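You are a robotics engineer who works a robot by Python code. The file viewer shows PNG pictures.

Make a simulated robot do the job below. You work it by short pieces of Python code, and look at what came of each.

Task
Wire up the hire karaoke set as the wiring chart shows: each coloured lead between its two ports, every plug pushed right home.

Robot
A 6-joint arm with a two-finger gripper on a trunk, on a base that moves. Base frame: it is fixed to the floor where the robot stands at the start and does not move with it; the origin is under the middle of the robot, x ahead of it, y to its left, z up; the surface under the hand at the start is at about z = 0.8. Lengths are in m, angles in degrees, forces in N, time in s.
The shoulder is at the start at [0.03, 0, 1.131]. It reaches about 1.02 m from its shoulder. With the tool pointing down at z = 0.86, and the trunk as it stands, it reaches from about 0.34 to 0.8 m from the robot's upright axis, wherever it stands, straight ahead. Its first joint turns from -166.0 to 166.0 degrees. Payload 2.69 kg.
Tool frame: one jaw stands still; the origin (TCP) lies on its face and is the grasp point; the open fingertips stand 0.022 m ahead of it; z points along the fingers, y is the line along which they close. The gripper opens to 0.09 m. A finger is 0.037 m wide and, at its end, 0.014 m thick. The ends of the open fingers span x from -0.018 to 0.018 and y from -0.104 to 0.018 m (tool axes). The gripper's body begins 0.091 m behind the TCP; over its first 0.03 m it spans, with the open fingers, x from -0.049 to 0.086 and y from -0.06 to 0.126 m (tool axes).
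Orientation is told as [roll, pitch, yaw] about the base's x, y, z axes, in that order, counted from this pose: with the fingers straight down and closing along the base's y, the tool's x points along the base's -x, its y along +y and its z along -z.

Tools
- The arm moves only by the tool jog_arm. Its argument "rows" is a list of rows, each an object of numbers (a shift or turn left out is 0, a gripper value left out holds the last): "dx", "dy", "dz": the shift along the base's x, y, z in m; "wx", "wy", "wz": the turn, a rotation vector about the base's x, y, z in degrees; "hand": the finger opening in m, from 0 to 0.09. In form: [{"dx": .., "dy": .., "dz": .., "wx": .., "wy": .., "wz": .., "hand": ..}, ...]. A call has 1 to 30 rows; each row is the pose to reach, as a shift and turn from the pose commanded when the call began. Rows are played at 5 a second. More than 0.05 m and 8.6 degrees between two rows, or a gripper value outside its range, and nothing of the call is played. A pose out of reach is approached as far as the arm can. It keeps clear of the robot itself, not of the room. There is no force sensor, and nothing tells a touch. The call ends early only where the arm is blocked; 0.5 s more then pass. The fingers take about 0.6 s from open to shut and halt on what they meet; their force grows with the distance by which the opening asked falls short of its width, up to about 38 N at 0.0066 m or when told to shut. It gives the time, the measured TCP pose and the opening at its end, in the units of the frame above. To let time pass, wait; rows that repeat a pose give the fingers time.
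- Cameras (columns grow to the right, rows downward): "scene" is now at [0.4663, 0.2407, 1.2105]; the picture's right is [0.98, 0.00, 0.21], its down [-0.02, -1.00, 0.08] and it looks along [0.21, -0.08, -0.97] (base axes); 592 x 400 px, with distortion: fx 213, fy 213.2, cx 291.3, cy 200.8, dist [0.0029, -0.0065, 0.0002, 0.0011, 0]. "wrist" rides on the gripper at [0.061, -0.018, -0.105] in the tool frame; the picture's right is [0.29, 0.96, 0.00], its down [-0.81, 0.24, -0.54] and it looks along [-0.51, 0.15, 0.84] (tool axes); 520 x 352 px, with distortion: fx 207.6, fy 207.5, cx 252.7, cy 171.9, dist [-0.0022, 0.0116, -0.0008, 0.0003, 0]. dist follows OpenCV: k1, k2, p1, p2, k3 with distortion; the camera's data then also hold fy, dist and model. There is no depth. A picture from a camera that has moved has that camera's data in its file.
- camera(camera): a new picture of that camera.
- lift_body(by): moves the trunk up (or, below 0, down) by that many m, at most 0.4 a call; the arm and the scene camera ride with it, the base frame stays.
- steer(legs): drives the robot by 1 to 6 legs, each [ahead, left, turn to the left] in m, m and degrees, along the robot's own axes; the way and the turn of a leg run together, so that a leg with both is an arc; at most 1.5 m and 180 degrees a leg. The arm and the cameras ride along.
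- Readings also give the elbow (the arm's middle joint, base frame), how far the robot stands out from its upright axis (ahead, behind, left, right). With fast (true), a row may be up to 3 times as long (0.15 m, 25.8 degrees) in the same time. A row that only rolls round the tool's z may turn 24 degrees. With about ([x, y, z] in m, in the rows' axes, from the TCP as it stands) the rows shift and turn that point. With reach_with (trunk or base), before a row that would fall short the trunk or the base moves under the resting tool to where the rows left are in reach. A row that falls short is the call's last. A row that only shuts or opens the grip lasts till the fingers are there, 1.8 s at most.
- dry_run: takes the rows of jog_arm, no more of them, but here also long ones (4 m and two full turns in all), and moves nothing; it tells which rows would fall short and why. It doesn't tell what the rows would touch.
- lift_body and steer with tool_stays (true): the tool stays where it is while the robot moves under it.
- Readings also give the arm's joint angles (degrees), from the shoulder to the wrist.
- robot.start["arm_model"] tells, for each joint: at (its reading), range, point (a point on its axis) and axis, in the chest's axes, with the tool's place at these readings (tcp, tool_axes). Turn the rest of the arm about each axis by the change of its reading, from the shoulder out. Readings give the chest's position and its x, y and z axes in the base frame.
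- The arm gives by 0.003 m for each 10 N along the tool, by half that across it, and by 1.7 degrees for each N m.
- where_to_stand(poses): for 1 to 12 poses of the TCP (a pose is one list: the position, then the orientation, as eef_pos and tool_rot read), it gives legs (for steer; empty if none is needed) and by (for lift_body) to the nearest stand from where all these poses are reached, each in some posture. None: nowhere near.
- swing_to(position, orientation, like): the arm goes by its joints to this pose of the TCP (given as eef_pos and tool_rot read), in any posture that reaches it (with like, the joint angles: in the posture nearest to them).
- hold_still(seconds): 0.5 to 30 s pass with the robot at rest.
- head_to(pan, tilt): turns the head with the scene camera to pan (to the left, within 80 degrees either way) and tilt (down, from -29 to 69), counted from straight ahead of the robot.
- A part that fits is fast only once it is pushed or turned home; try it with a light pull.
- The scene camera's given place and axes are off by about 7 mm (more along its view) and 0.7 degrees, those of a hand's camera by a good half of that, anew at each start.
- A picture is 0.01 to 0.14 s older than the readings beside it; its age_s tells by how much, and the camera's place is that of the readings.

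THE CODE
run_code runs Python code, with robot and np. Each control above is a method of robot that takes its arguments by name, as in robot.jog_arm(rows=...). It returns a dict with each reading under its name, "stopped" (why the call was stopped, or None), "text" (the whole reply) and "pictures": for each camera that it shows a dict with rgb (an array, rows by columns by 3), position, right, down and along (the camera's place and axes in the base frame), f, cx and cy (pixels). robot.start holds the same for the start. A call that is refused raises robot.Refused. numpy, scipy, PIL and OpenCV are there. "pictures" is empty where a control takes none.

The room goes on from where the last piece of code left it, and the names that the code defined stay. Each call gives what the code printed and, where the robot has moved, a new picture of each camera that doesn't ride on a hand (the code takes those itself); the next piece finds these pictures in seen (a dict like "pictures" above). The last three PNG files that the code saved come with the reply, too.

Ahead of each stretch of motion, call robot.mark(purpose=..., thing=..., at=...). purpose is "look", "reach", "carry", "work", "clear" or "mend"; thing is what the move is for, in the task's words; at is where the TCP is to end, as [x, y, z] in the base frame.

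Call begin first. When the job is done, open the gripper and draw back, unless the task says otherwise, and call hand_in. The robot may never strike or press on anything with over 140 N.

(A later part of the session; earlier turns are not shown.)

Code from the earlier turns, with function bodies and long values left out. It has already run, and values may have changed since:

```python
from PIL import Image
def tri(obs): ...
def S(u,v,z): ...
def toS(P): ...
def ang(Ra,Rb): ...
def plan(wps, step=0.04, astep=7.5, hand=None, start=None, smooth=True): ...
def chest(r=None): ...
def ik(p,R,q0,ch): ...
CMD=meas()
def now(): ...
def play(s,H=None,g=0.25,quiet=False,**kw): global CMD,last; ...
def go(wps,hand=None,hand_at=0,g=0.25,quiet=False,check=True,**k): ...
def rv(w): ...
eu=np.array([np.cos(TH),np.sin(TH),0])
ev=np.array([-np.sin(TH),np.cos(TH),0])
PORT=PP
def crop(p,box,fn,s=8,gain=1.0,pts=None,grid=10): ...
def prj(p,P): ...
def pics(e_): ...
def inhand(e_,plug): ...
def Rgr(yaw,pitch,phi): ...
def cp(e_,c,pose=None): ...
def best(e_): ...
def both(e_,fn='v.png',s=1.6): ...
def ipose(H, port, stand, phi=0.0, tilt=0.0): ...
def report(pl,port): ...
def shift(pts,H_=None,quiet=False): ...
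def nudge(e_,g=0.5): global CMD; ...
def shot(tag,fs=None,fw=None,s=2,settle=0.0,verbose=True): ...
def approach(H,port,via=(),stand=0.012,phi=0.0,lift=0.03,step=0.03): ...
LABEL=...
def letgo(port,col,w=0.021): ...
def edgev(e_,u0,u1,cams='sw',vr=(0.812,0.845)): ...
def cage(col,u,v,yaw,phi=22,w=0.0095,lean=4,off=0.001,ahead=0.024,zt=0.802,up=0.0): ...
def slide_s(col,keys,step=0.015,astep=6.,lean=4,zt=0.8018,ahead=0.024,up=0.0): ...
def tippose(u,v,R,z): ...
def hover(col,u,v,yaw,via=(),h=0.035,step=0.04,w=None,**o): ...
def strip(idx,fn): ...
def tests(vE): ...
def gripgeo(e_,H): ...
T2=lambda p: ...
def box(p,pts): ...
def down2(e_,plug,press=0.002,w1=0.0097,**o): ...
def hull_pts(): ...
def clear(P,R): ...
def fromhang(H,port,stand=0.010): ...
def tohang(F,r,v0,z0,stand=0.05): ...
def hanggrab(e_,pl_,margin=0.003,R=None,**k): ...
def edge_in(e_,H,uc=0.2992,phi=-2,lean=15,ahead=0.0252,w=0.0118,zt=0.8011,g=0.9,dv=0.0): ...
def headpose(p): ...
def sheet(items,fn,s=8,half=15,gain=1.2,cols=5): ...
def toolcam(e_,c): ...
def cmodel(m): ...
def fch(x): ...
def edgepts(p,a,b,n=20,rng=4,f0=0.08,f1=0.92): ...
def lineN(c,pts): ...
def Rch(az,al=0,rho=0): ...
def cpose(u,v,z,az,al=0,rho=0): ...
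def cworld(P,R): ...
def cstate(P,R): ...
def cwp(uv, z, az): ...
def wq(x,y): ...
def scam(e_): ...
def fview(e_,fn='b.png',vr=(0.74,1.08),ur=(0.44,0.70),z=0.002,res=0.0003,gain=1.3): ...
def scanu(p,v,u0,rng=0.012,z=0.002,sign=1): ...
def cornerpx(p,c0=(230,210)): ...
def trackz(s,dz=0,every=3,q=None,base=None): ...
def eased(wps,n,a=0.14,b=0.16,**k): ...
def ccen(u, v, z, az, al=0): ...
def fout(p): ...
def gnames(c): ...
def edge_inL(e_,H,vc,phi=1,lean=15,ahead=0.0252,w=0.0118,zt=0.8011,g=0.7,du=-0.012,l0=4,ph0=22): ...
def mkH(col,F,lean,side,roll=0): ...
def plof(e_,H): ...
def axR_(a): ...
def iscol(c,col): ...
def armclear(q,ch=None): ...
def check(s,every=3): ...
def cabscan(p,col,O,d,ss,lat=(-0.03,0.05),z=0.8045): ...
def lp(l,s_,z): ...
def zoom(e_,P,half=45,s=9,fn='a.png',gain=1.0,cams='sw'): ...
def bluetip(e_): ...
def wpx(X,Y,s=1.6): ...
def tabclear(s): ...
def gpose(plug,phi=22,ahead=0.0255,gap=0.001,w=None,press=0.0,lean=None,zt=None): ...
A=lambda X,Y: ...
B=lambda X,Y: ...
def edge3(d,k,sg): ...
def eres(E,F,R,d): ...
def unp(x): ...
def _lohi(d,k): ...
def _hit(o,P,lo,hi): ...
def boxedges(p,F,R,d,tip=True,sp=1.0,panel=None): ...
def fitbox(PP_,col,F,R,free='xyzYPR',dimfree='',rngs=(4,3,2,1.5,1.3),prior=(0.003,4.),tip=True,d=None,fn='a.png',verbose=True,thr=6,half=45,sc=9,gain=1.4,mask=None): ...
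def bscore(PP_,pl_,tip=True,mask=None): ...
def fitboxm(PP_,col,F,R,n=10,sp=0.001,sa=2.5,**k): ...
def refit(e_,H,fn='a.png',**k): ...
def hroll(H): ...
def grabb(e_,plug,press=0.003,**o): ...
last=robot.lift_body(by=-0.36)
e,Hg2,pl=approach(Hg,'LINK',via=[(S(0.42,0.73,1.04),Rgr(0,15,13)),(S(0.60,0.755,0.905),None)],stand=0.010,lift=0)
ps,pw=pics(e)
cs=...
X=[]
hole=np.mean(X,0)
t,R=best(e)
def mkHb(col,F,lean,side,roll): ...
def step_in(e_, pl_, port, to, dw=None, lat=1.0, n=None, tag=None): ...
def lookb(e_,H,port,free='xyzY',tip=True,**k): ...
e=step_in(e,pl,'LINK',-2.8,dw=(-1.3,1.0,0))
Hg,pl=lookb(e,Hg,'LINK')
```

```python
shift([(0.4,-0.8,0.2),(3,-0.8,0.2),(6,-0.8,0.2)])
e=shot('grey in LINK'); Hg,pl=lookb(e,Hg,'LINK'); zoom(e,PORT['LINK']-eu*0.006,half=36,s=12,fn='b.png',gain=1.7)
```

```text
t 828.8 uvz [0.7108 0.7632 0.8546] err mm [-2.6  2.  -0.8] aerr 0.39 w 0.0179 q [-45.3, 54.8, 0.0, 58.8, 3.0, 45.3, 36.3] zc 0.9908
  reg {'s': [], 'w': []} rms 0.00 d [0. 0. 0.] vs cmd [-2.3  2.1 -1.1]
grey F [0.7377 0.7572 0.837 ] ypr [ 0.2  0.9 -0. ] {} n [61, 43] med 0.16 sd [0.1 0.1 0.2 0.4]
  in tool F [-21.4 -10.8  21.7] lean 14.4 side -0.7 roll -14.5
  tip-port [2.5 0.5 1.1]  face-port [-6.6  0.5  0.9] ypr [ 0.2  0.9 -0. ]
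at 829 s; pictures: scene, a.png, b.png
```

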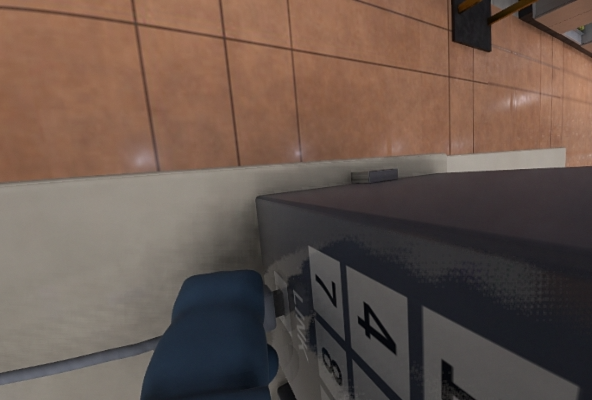

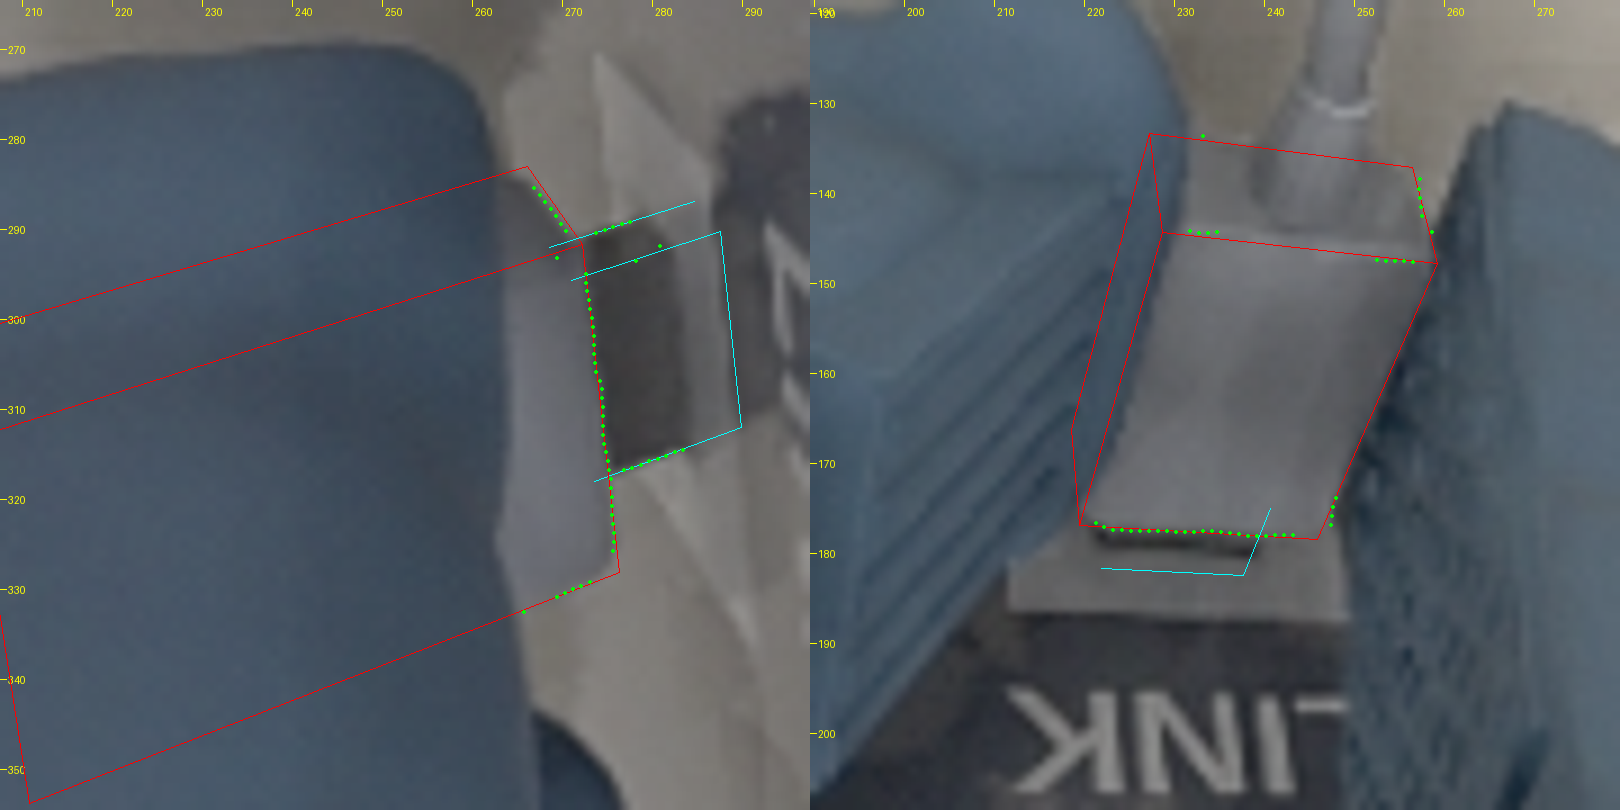

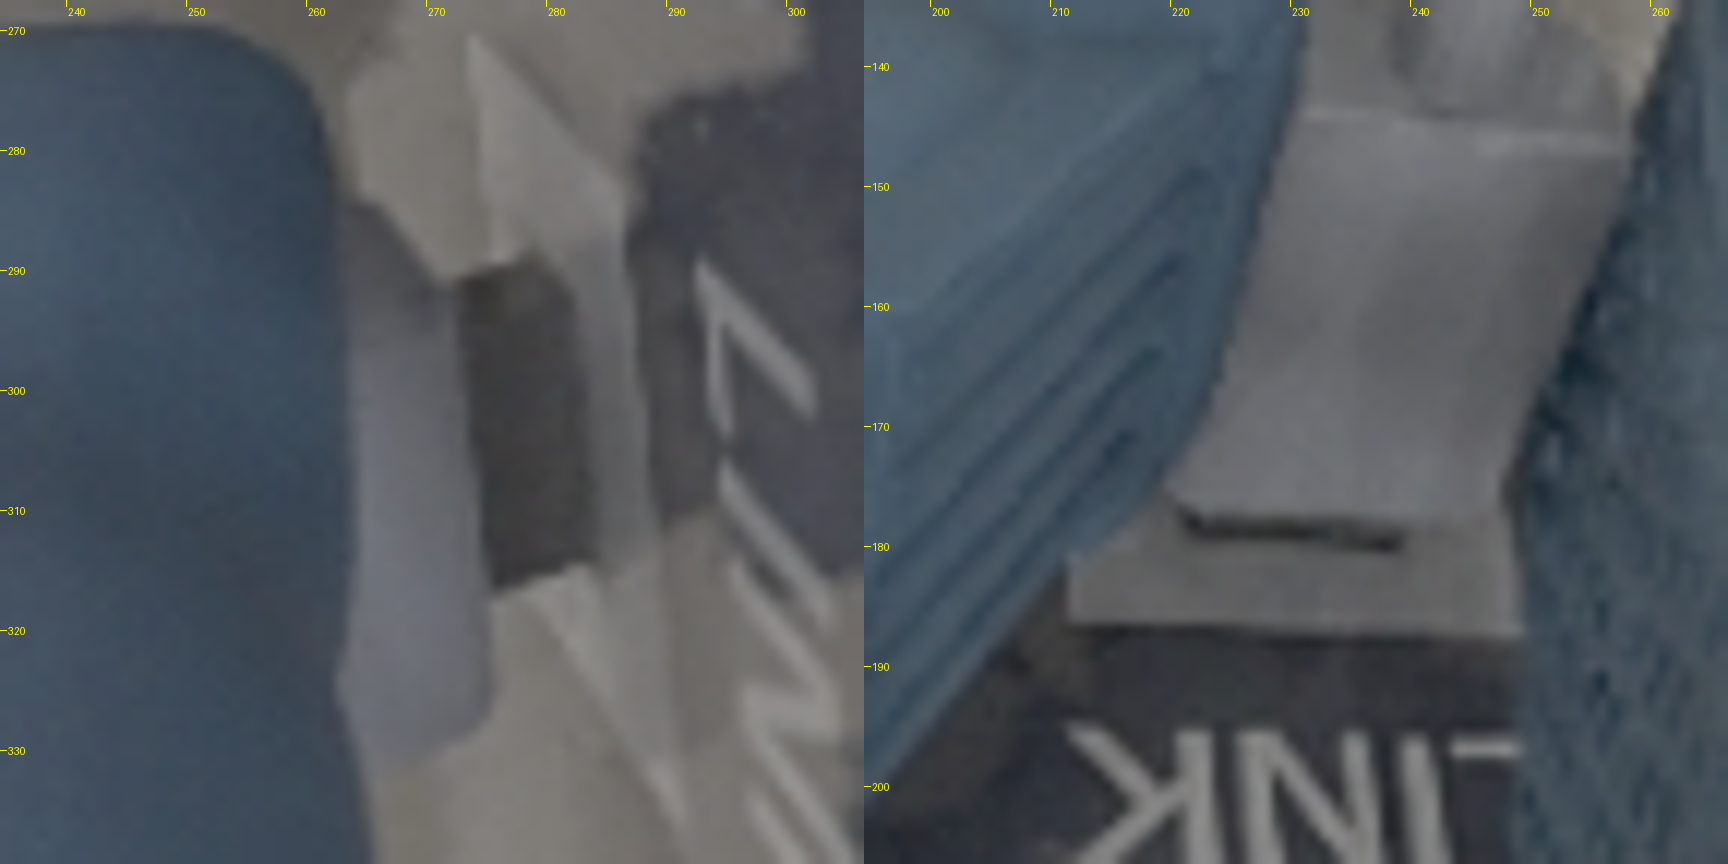

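```python
shift([(3,-0.3,-0.6),(6,-0.3,-0.7),(9,-0.3,-0.7),(9,-0.3,-0.7)])
e=shot('grey pushed LINK'); Hg,pl=lookb(e,Hg,'LINK',free='xyzYP',tip=False); zoom(e,PORT['LINK']-eu*0.006,half=36,s=12,fn='b.png',gain=1.7)
```

```text
t 829.7 uvz [0.718  0.762  0.8538] err mm [-4.4  1.1 -0.9] aerr 0.71 w 0.0179 q [-44.8, 56.2, 0.0, 55.9, 3.3, 47.3, 35.6] zc 0.9899
  reg {'s': [], 'w': []} rms 0.00 d [0. 0. 0.] vs cmd [-4.8  1.1 -0.6]
grey F [0.7439 0.7561 0.8368] ypr [ 1.8  2.4 -0.3] {} n [50, 40] med 0.18 sd [0.1 0.2 0.2 0.6 0.5]
  in tool F [-21.2 -10.5  21.5] lean 12.8 side 1.1 roll -14.5
  tip-port [ 8.7 -0.4  1. ]  face-port [-0.3 -0.7  0.7] ypr [ 1.8  2.4 -0.3]
at 830 s; pictures: scene, a.png, b.png
```

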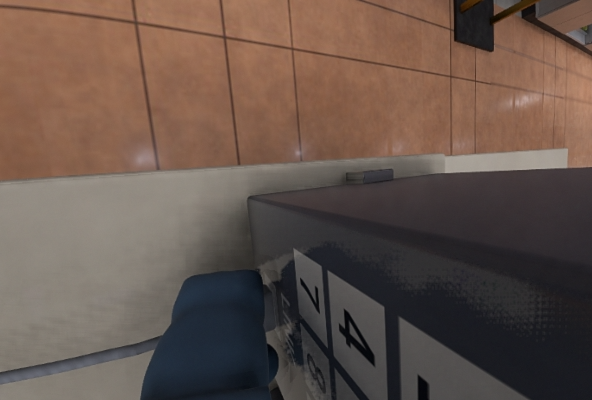

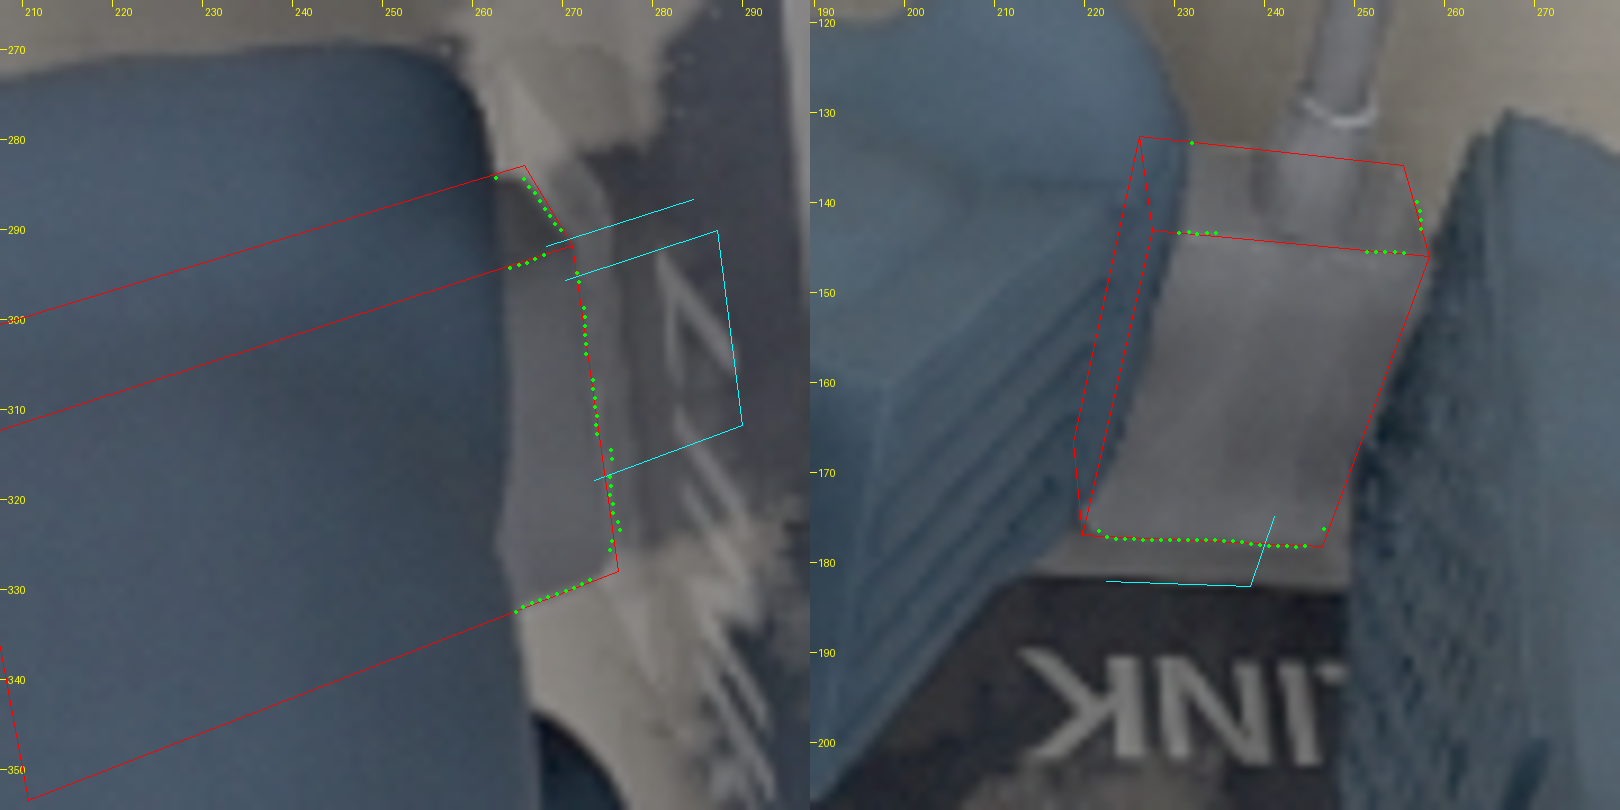

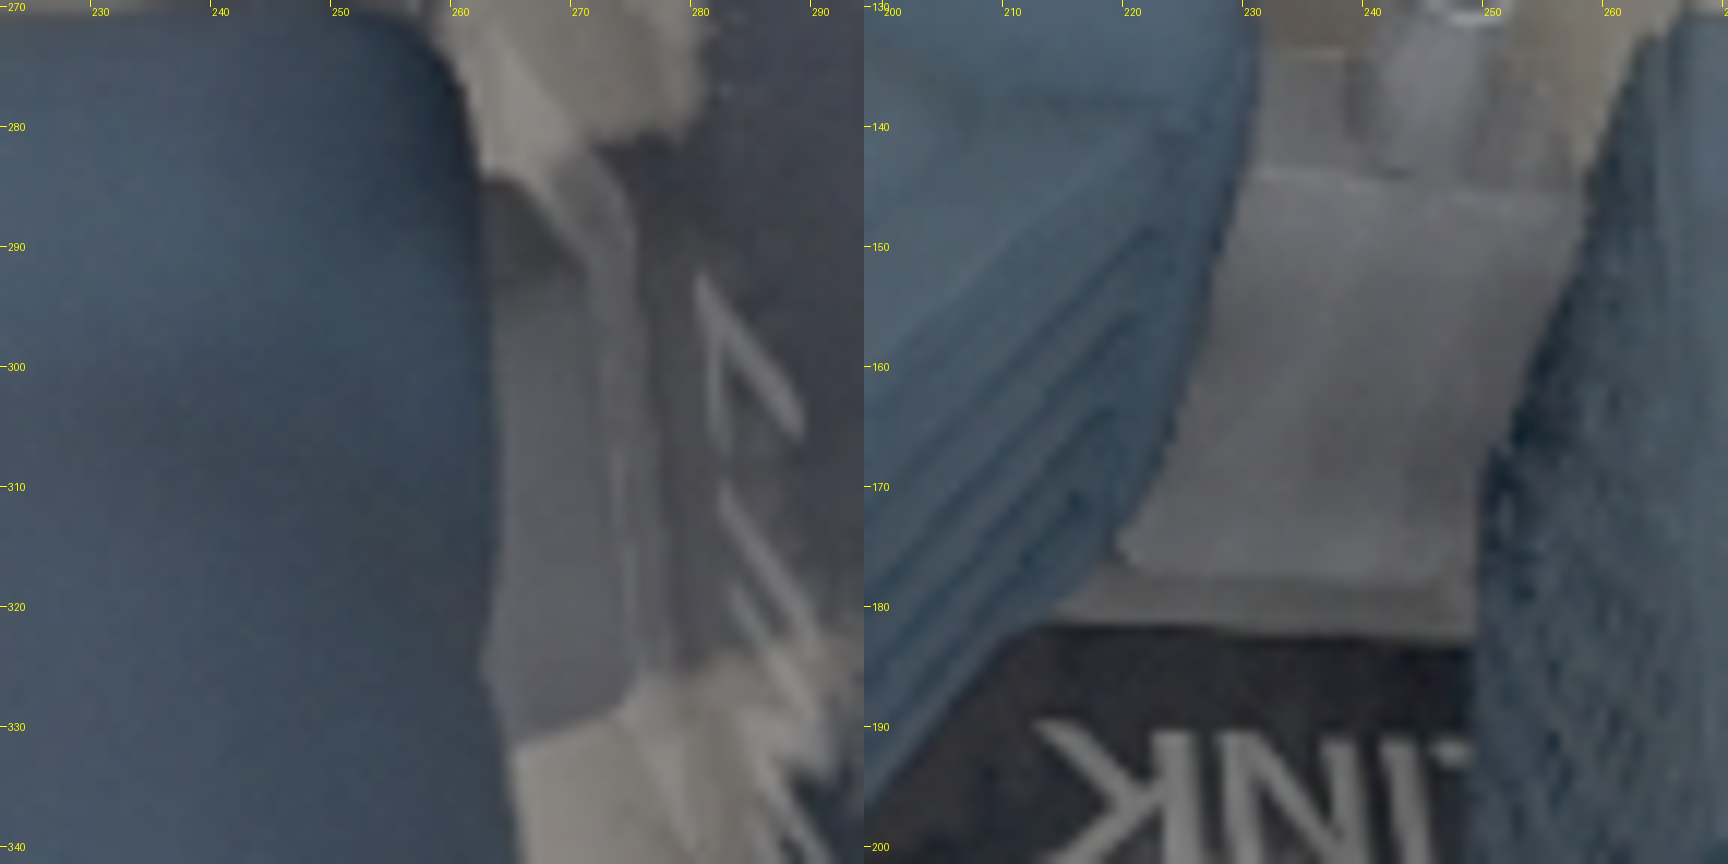

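```python
ep=e
shift([(1.3,0,0),(2.5,0,0),(2.5,0,0)])
e=shot('grey pushed2 LINK'); Hg,pl=lookb(e,Hg,'LINK',free='xyzYP',tip=False,fn=None); ep2=e
d=(toS(best(e)[0])-toS(CMD[0]))*1000; b=d[0]-2.0
shift([(b*0.55,0,0),(b,0,0)])
e=shot('grey eased LINK'); Hg,pl=lookb(e,Hg,'LINK',free='xyzYP',tip=False,fn=None)
def strip(es,P,cam='s',half=34,s=8,gain=1.7,fn='a.png'):
    q=prj(cp(es[0],cam),P)[0]; ims=[crop(cp(x,cam),(int(q[0])-half,int(q[1])-half,int(q[0])+half,int(q[1])+half),None,s,gain) for x in es]
    I=Image.new('RGB',(sum(i.width for i in ims),ims[0].height)); x=0
    for i in ims: I.paste(i,(x,0)); x+=i.width
    I.save(fn)
strip([ep,ep2,e],PORT['LINK'])
```

```text
t 830.4 uvz [0.7181 0.762  0.8539] err mm [-6.8  1.1 -0.8] aerr 0.90 w 0.0179 q [-44.8, 56.5, 0.0, 55.3, 3.5, 47.9, 35.5] zc 0.9904
  reg {'s': [], 'w': []} rms 0.00 d [0. 0. 0.] vs cmd [-7.2  1.8 -0.1]
grey F [0.7438 0.7568 0.8372] ypr [ 1.5  2.2 -0.3] {} n [52, 42] med 0.19 sd [0.1 0.2 0.2 0.5 0.4]
  in tool F [-21.1 -10.5  21.4] lean 12.8 side 0.8 roll -14.5
  tip-port [8.6 0.3 1.4]  face-port [-0.4  0.1  1.1] ypr [ 1.5  2.2 -0.3]
t 831.2 uvz [0.7178 0.7618 0.8536] err mm [ 2.1  0.9 -1.1] aerr 0.32 w 0.0179 q [-45.0, 55.2, 0.0, 57.8, 3.1, 45.7, 35.7] zc 0.9908
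  reg {'s': [], 'w': []} rms 0.00 d [0. 0. 0.] vs cmd [ 1.5  1.4 -0.6]
grey F [0.7436 0.7567 0.8372] ypr [ 1.9  3.3 -0. ] {} n [46, 34] med 0.18 sd [0.1 0.2 0.2 0.5 0.5]
  in tool F [-21.3 -10.3  21.4] lean 12.6 side 1.2 roll -14.5
  tip-port [8.5 0.3 1.6]  face-port [-0.6 -0.   1.1] ypr [ 1.9  3.3 -0. ]
at 831 s; pictures: scene, a.png
```

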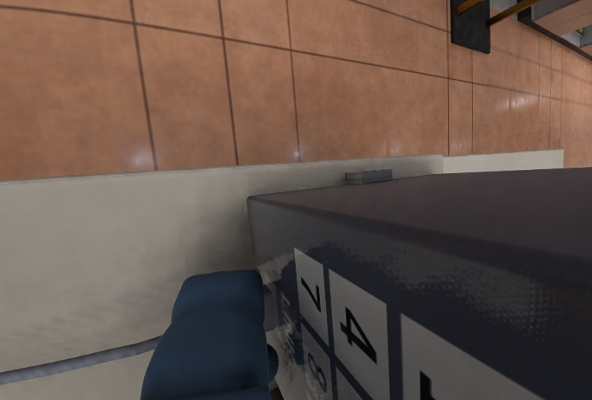

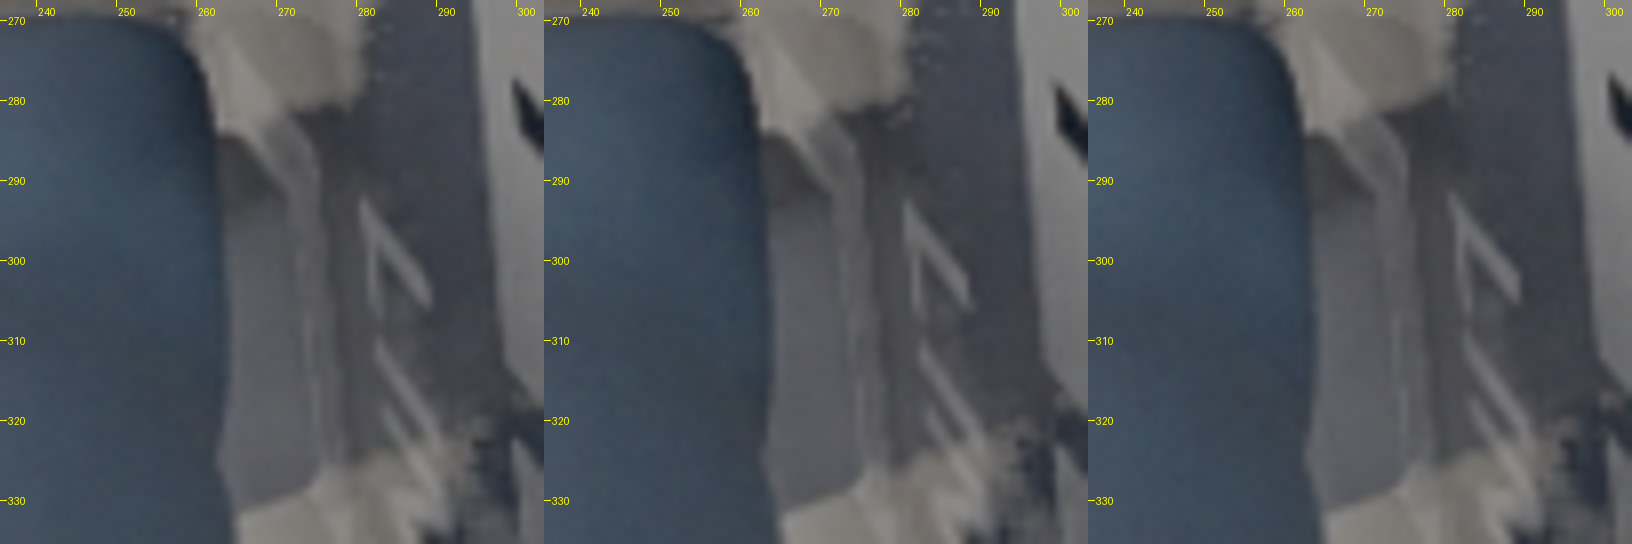

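```python
wps,Pg=tohang(S(0.25,0.73,0.69),0.0097,0.762,0.87,stand=0.06)
t,R=now(); ret=(t-R[:,2]*0.045-eu*0.03,R)
s=plan([ret]+wps,step=0.035,astep=6.5); check(s); print(tabclear(s))
q=np.array(last['joint angles'],float); ch=chest()
for i,(p,R_) in enumerate(s):
    q,er=ik(p,R_,q,ch)
    if i%3==0: print(i,toS(p).round(3),q.round(0))
```

```text
35 rows; hand ('pad', np.float64(0.014)) arm axis ('spkL', np.float64(0.12)) q min [-106.   19.    0.   62.  -69.   37.  -22.] max [-46.  52.   0. 122.   3.  58.  76.] max step 11.0
0.114
0 [0.703 0.758 0.868] [-46.  52.   0.  62.   3.  45.  37.]
3 [0.651 0.751 0.904] [-51.  42.   0.  77. -15.  38.  49.]
6 [0.612 0.752 0.916] [-59.  38.   0.  87. -48.  38.  73.]
9 [0.56  0.748 0.936] [-64.  33.   0.  95. -58.  42.  70.]
12 [0.503 0.741 0.958] [-69.  27.   0. 102. -59.  45.  56.]
15 [0.446 0.733 0.98 ] [-75.  22.   0. 107. -59.  49.  41.]
18 [0.396 0.728 0.976] [-81.  19.   0. 112. -61.  52.  28.]
21 [0.35  0.725 0.951] [-86.  20.   0. 116. -63.  54.  18.]
24 [0.305 0.721 0.926] [-92.  22.   0. 119. -64.  56.   8.]
27 [0.259 0.718 0.901] [-98.  24.   0. 121. -64.  58.  -4.]
30 [0.225 0.716 0.852] [-103.   30.    0.  122.  -65.   57.  -14.]
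33 [0.205 0.716 0.786] [-106.   39.    0.  122.  -68.   55.  -21.]
at 831 s; pictures: none, as the robot has not moved
```

```python
letgo('LINK','grey',0.026)
t,R=now(); ret=(t-R[:,2]*0.025-eu*0.03,R)
robot.mark(purpose='reach',thing='grey lead, second plug',at=Pg.tolist())
go([ret]+wps,hand=0.031,g=0,step=0.037,astep=7.5)
e=shot('grey2 prehang',settle=0.5); both(e)
```

```text
t 840.2 uvz [0.2039 0.7189 0.7755] err mm [-1.3  2.6  1.3] aerr 0.15 w 0.0307 q [-105.2, 40.7, 0.0, 120.9, -68.9, 54.6, -22.5] zc 0.9905
  reg {'s': [], 'w': []} rms 0.00 d [0. 0. 0.] vs cmd [-1.2  2.3  0.9]
at 840 s; pictures: scene, v.png
```

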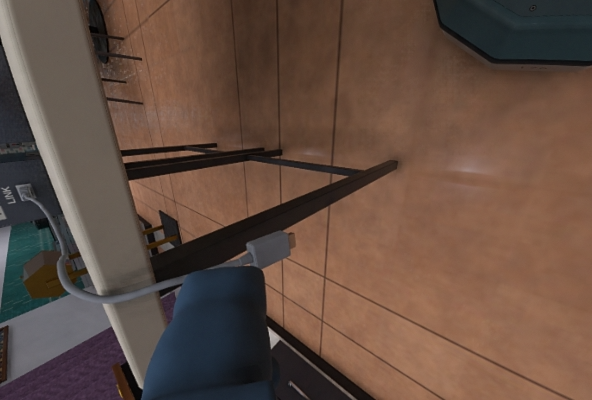

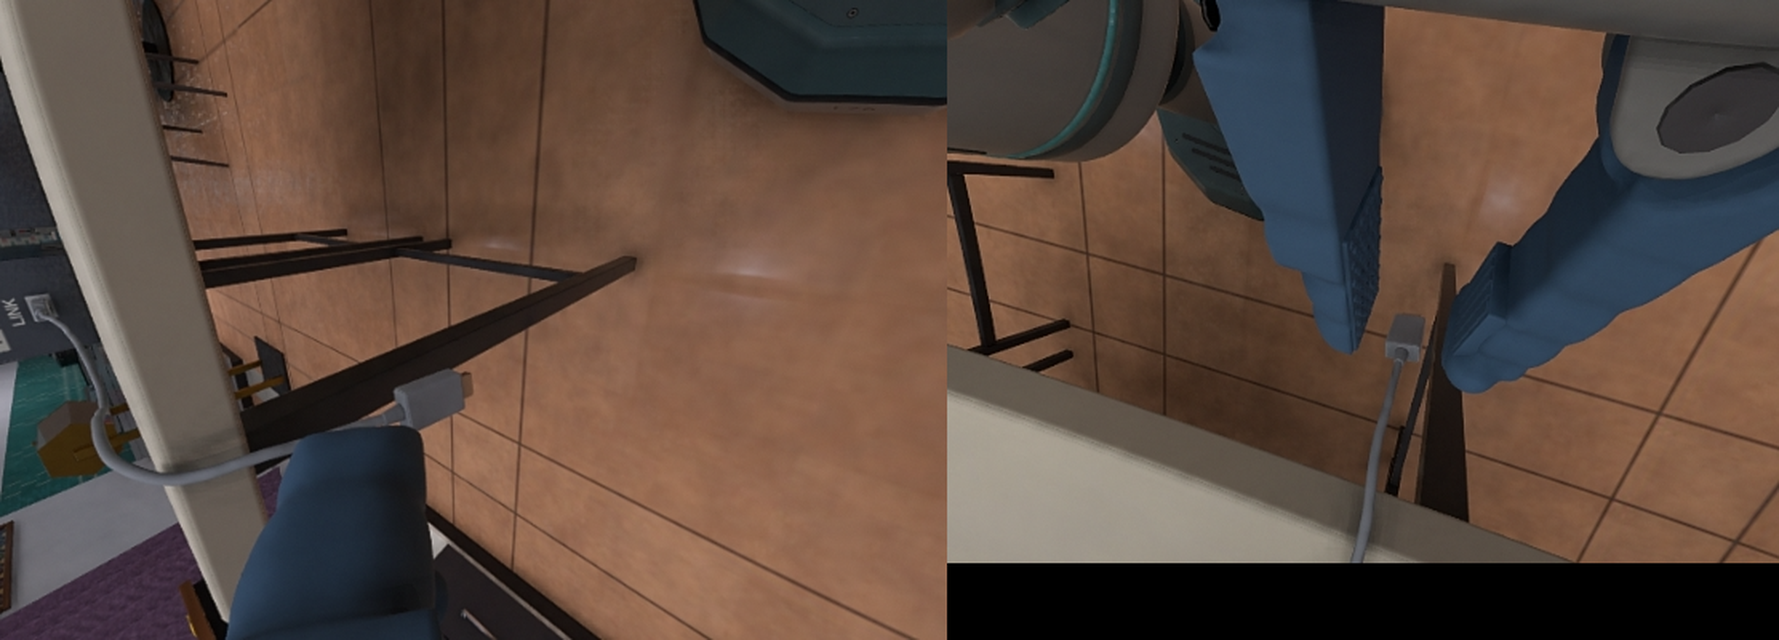

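```python
ps,pw=pics(e)
Ff,r1=tri([(ps,287,243),(pw,*wpx(1408,322))]); Fr,r2=tri([(ps,250,256),(pw,*wpx(1402,352))])
print(toS(Ff),r1,toS(Fr),r2,np.linalg.norm(Ff-Fr))
a=(Ff-Fr)/np.linalg.norm(Ff-Fr); y=-ev-a*(-ev@a); y/=np.linalg.norm(y); R_0=np.stack([a,y,np.cross(a,y)],1); print(toS(R_0[:,2]))
best_=None
for ro in (-25,-10,5,20):
    q=fitboxm(pics(e),'grey',Fr+a*0.031,R_0@rv(np.radians([ro,0,0])),n=4,fn=None,verbose=False,prior=(0.004,10.)); sc_=bscore(pics(e),q)
    if best_ is None or sc_>best_[0]: best_=(sc_,q)
pl=fitbox(pics(e),'grey',best_[1]['F'],best_[1]['R'],rngs=(1.5,1.3),prior=(0.004,10.),half=35,sc=12); print('axis',toS(pl['R'][:,0]),'left',toS(pl['R'][:,1]))
e2=shot('grey2 prehang b'); pl2=fitbox(pics(e2),'grey',pl['F'],pl['R'],rngs=(2,1.5,1.3),prior=(0.004,10.),fn=None); print('axis',toS(pl2['R'][:,0]),'left',toS(pl2['R'][:,1]))
```

```text
[0.2445 0.7333 0.6925] [0.0013, 0.0013] [0.252  0.7341 0.7224] [0.0004, 0.0004] 0.03086225401929872
[-0.9694  0.      0.2453]
  scores [191, 185, 183, 161]
  scores [189, 182, 181, 180]
  scores [188, 188, 185, 176]
  scores [185, 161, 153, 132]
grey F [0.2459 0.7341 0.6917] ypr [173.3 -80.8 -16.2] {} n [127, 77] med 0.14 sd [0.2 0.2 0.2 0.4 0.4 1. ]
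axis [-0.1584  0.0187 -0.9872] left [ 0.1616 -0.9858 -0.0446]
  reg {'s': [], 'w': []} rms 0.00 d [0. 0. 0.] vs cmd [-1.2  2.3  0.9]
grey F [0.2459 0.7341 0.6918] ypr [-186.6  -80.8  -16.3] {} n [132, 79] med 0.15 sd [0.2 0.2 0.2 0.4 0.4 0.9]
axis [-0.1592  0.0184 -0.9871] left [ 0.1644 -0.9854 -0.0449]
at 840 s; pictures: a.png
```

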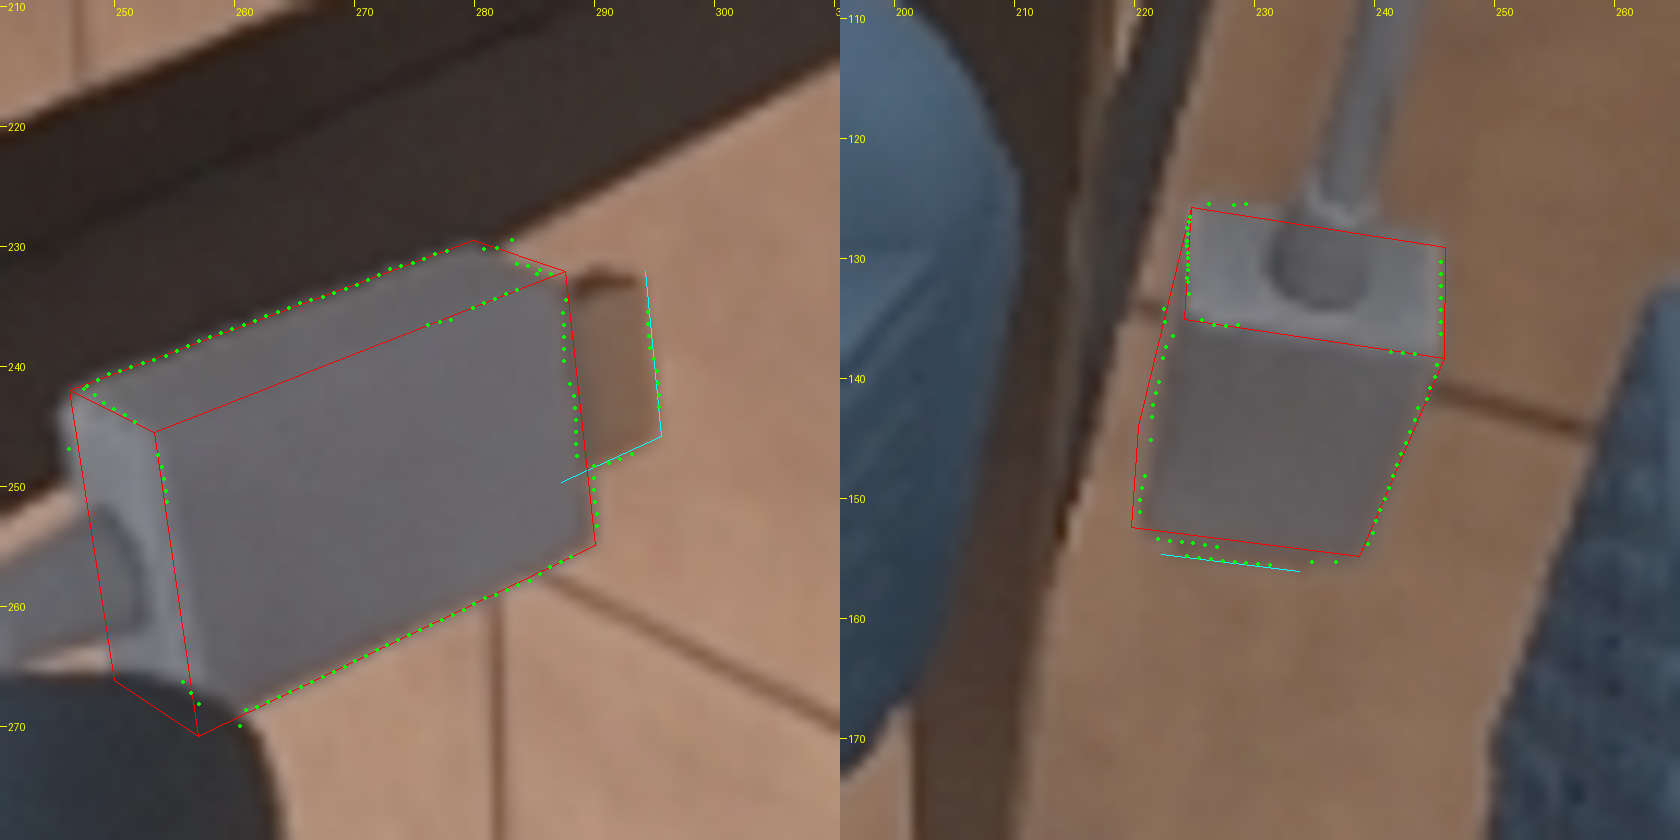

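```python
def Fbox(l,r,xb=-0.006,margin=0.003,zc=0.0068):
    c,s_=np.cos(np.radians(l)),np.sin(np.radians(l)); al=0.0185*c+0.021*s_+margin; k=al-(-xb*c+zc*s_)
    return np.array([xb-k*c,-r,zc+k*s_])
def hangplan(pl_,l=35,**k):
    H_=mkH(pl_['col'],Fbox(l,pl_['d']['r']+0.0003,**k)*1e3,l,0); R=pl_['R']@H_['R'].T; Pb=pl_['F']-R@(H_['F']-np.array([0,0.0004,0])); return H_,Pb,R
def hanggrabb(e_,pl_,l=35,**k):
    nudge(e_,0.9); H_,Pb,R=hangplan(pl_,l,**k); r=pl_['d']['r']; Pa=Pb+R[:,1]*0.0045
    robot.mark(purpose='reach',thing=pl_['col']+' lead, second plug',at=Pb.tolist())
    s=plan([(Pa-R[:,2]*0.03,R),(Pa,R)],step=0.016,astep=4.5); n=len(s); s+=[(Pa*.5+Pb*.5,R),(Pb,R),(Pb,R),(Pb,R)]
    play(s,[None]*n+[2*r+0.006,2*r+0.006,2*r+0.002,0.0],g=0)
    e2_=shot(pl_['col']+'2 closed'); both(e2_); Hn,p2=refit(e2_,H_,prior=(0.003,4.),sp=0.0015); a=Hn['R'][:,0]
    print('   ahead of finger %.1f'%(1e3*(Hn['F']@a-max(np.array([-0.0175,0,0.0205])@a,np.array([-0.0143,-0.03,0.0068])@a+0.0083))),'w',e2_['width']); return e2_,Hn,p2
pl=pl2; e=e2
H_,Pb,R=hangplan(pl,35); print(toS(Pb),ang(R,CMD[1]),(H_['F']*1e3).round(1),toS(R[:,2]).round(2))
s=plan([(Pb+R[:,1]*0.0045-R[:,2]*0.03,R),(Pb,R)],step=0.016,astep=4.5); check(s); print(tabclear(s))
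e,Hg2,pl=hanggrabb(e,pl,35)
```

```text
[0.2503 0.7229 0.7215] 10.62290593378049 [-23.5 -10.   19.1] [ 0.71  0.15 -0.69]
6 rows; hand ('chartfoot', np.float64(0.414)) arm axis ('chartfoot', np.float64(0.381)) q min [-104.   41.    0.  123.  -94.   45.  -20.] max [-97.  45.   0. 127. -73.  52.  -9.] max step 7.0
0.061
t 843.2 uvz [0.2523 0.7222 0.7208] err mm [ 1.9 -0.7 -0.7] aerr 0.22 w 0.0189 q [-97.3, 44.9, 0.0, 125.8, -93.5, 44.8, -9.5] zc 0.9905
  reg {'s': [], 'w': []} rms 0.00 d [0. 0. 0.] vs cmd [ 2.  -1.5 -1.1]
  scores [129, 127, 70, 65, 63, 60, 50, 46]
grey F [0.2455 0.7326 0.6898] ypr [-148.5  -77.2   22.9] {} n [98, 47] med 0.23 sd [0.1 0.2 0.2 0.6 0.3 0.4]
  in tool F [-25.8 -10.9  18.1] lean 32.0 side 7.1 roll 1.8
   ahead of finger 4.3 w 0.0189
at 843 s; pictures: scene, v.png, a.png
```

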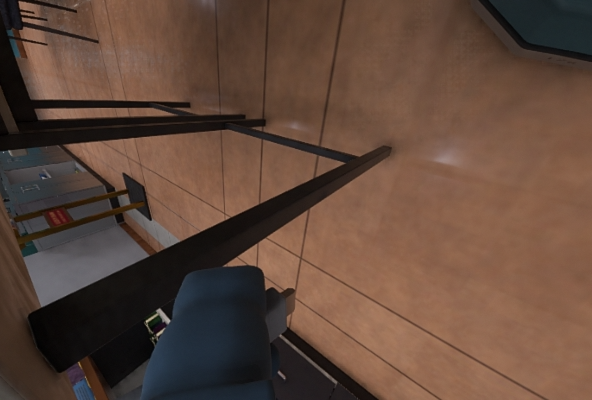

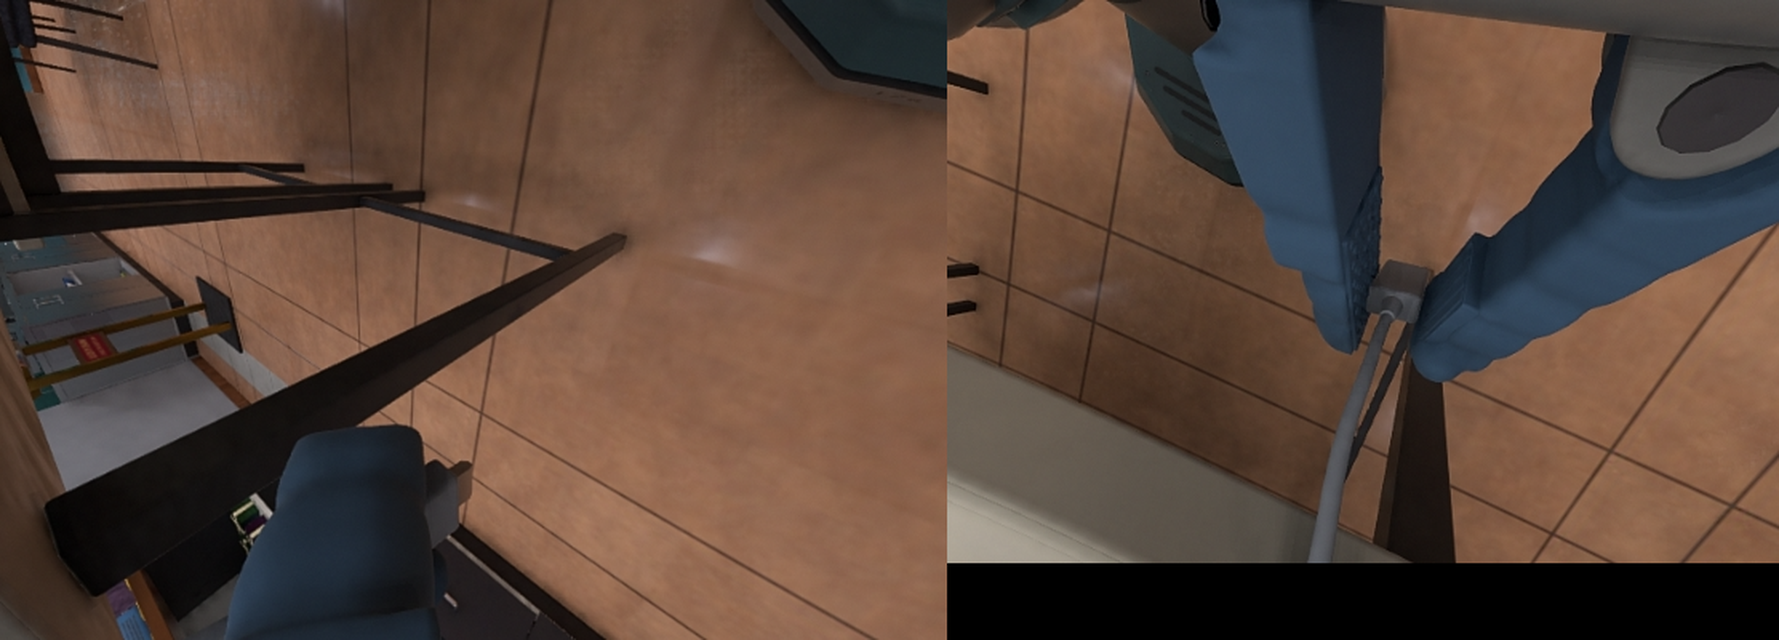

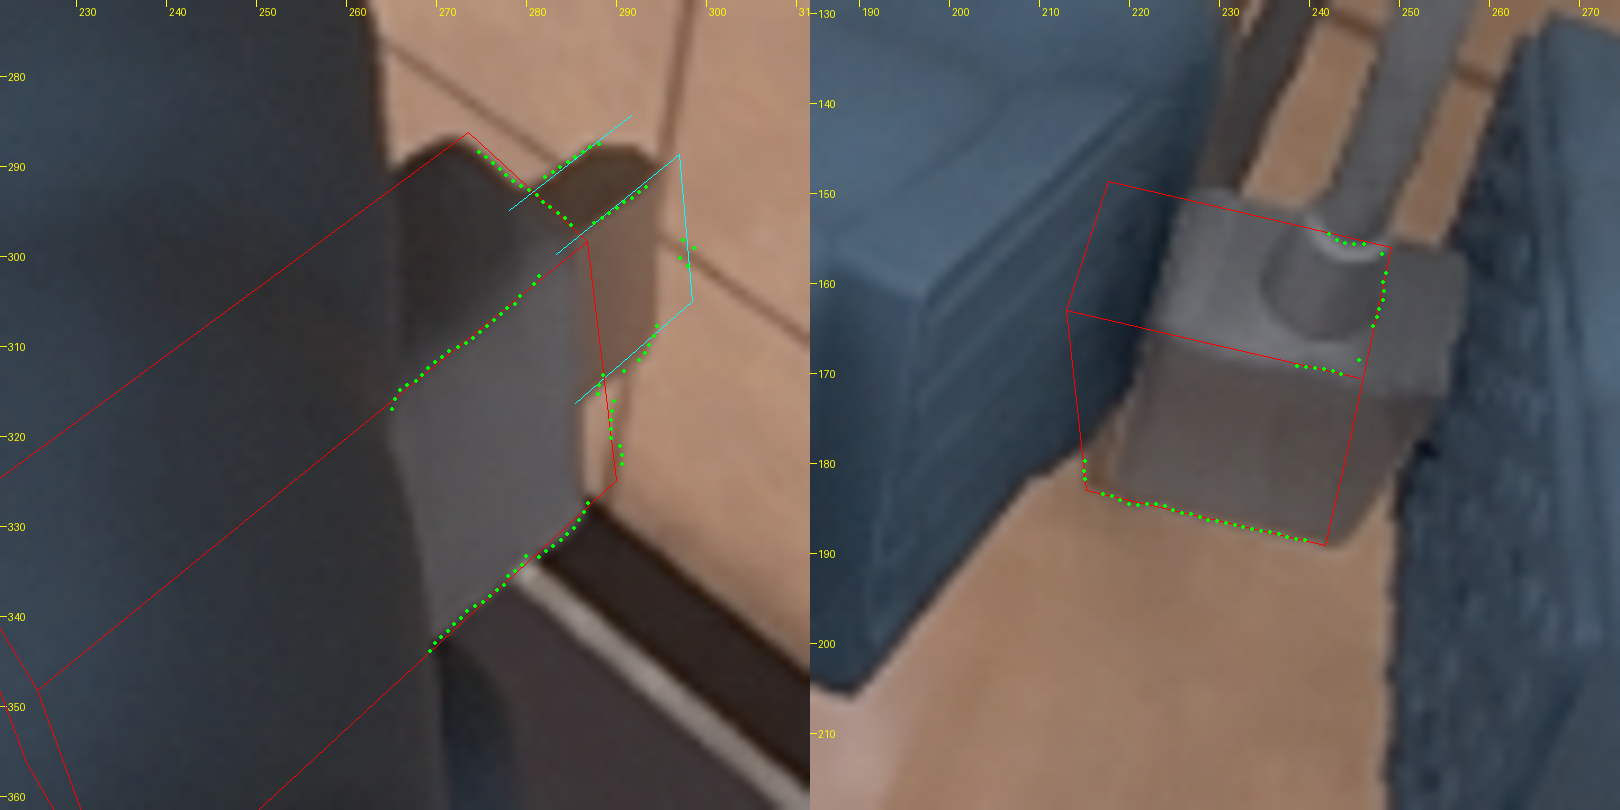

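```python
t,R=best(e); res=[]
for dx in (-1,0,1,2):
  for dz in (-1.5,0,1.5):
    H_=mkHb('grey',(-25.3+dx,-9.7,18.1+dz),33.5,0,0)
    q=fitbox(pics(e),'grey',t+R@H_['F'],R@H_['R'],free='xyzP',rngs=(2,1.5,1.3),prior=(0.002,3.),fn=None,verbose=False); res.append((bscore(pics(e),q),dx,dz,q))
res.sort(key=lambda r:-r[0]); print([(int(r[0]),r[1],r[2]) for r in res])
Hg2,pl=lookb(e,inhand(e,res[0][3]),'PPAD',free='xyzYPR')
```

```text
[(137, 0, 0), (137, 1, -1.5), (136, 0, -1.5), (136, 2, -1.5), (136, 1, 0), (136, 2, 0), (118, -1, -1.5), (107, -1, 0), (88, -1, 1.5), (72, 0, 1.5), (69, 1, 1.5), (51, 2, 1.5)]
grey F [0.2454 0.7315 0.692 ] ypr [-181.9  -79.3  -11.9] {} n [115, 52] med 0.19 sd [0.1 0.1 0.1 0.6 0.4 0.3]
  in tool F [-24.3  -9.9  16.3] lean 33.4 side 0.2 roll -0.3
  tip-port [-500.3  270.  -273.2]  face-port [-498.6  270.  -264.2] ypr [-181.9  -79.3  -11.9]
at 843 s; pictures: a.png
```

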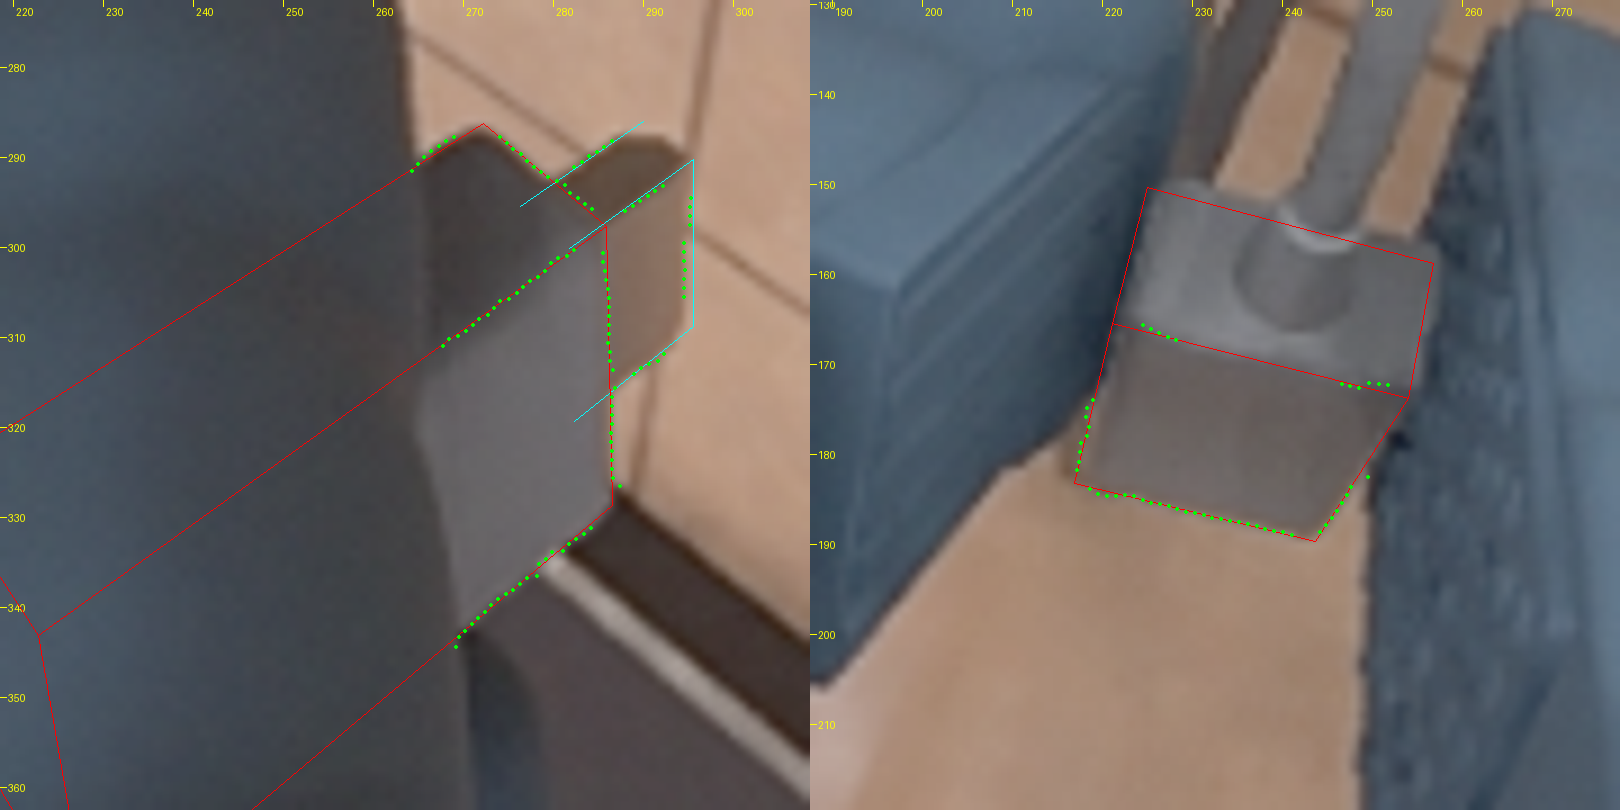

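```python
Hg2=mkHb('grey',Hg2['F']*1e3,33.4,0,0)
P,R=ipose(Hg2,'PPAD',0.010); via=fromhang(Hg2,'PPAD'); via[2]=(S(0.42,0.61,0.99),via[2][1]); via[3]=(S(0.60,0.485,0.985),None)
s=plan([(v_[0],R if v_[1] is None else v_[1]) for v_ in via]+[(P-eu*0.025+S(0,0,0.004),R),(P,R)],step=0.03); check(s); print(tabclear(s), clear(*ipose(Hg2,'PPAD',-0.009)))
def approachb(H,port,via=(),stand=0.010,step=0.03,lift=0):
    P,R=ipose(H,port,stand); t,R_=now()
    robot.mark(purpose='carry',thing=H['col']+' lead to '+LABEL[port],at=P.tolist())
    go(([(t+S(0,0,lift),R_)] if lift else [])+[(v[0],R if v[1] is None else v[1]) for v in via]+[(P-eu*0.025+S(0,0,0.004),R),(P,R)],step=step,g=0)
    e_=shot(H['col']+' pre '+port,settle=0.4); both(e_); Hn,pl_=lookb(e_,H,port,free='xyzP'); zoom(e_,PORT[port]-eu*0.01,half=42,s=10,fn='b.png',gain=1.6); return e_,Hn,pl_
e,Hg2,pl=approachb(Hg2,'PPAD',via=via)
```

```text
32 rows; hand ('spkL', np.float64(0.041)) arm axis ('stack', np.float64(0.191)) q min [-101.    6.    0.  102.  -91.   25.  -18.] max [-30.  43.   0. 128. -29.  58.  57.] max step 5.0
0.065 ('spkL', np.float64(0.022), 'minz 0.985')
t 851.1 uvz [0.6967 0.4695 0.9555] err mm [ 1.  -1.9 -1. ] aerr 0.27 w 0.0189 q [-30.3, 23.5, 0.0, 102.7, -29.3, 25.1, 45.9] zc 0.9903
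  reg {'s': ['PVID', 'PPAD'], 'w': []} rms 0.04 d [ 0.3 -0.8 -0.1] vs cmd [ 1.8 -2.4 -0.8]
grey F [0.7262 0.4603 0.9558] ypr [-0.1  1.   0.1] {} n [103, 49] med 0.18 sd [0.1 0.2 0.1 0.3]
  in tool F [-24.1  -8.6  15.6] lean 32.3 side -0.0 roll -0.0
  tip-port [-8.8 -1.2 -0.3]  face-port [-17.9  -1.2  -0.4] ypr [-0.1  1.   0.1]
at 851 s; pictures: scene, v.png, a.png, b.png
```

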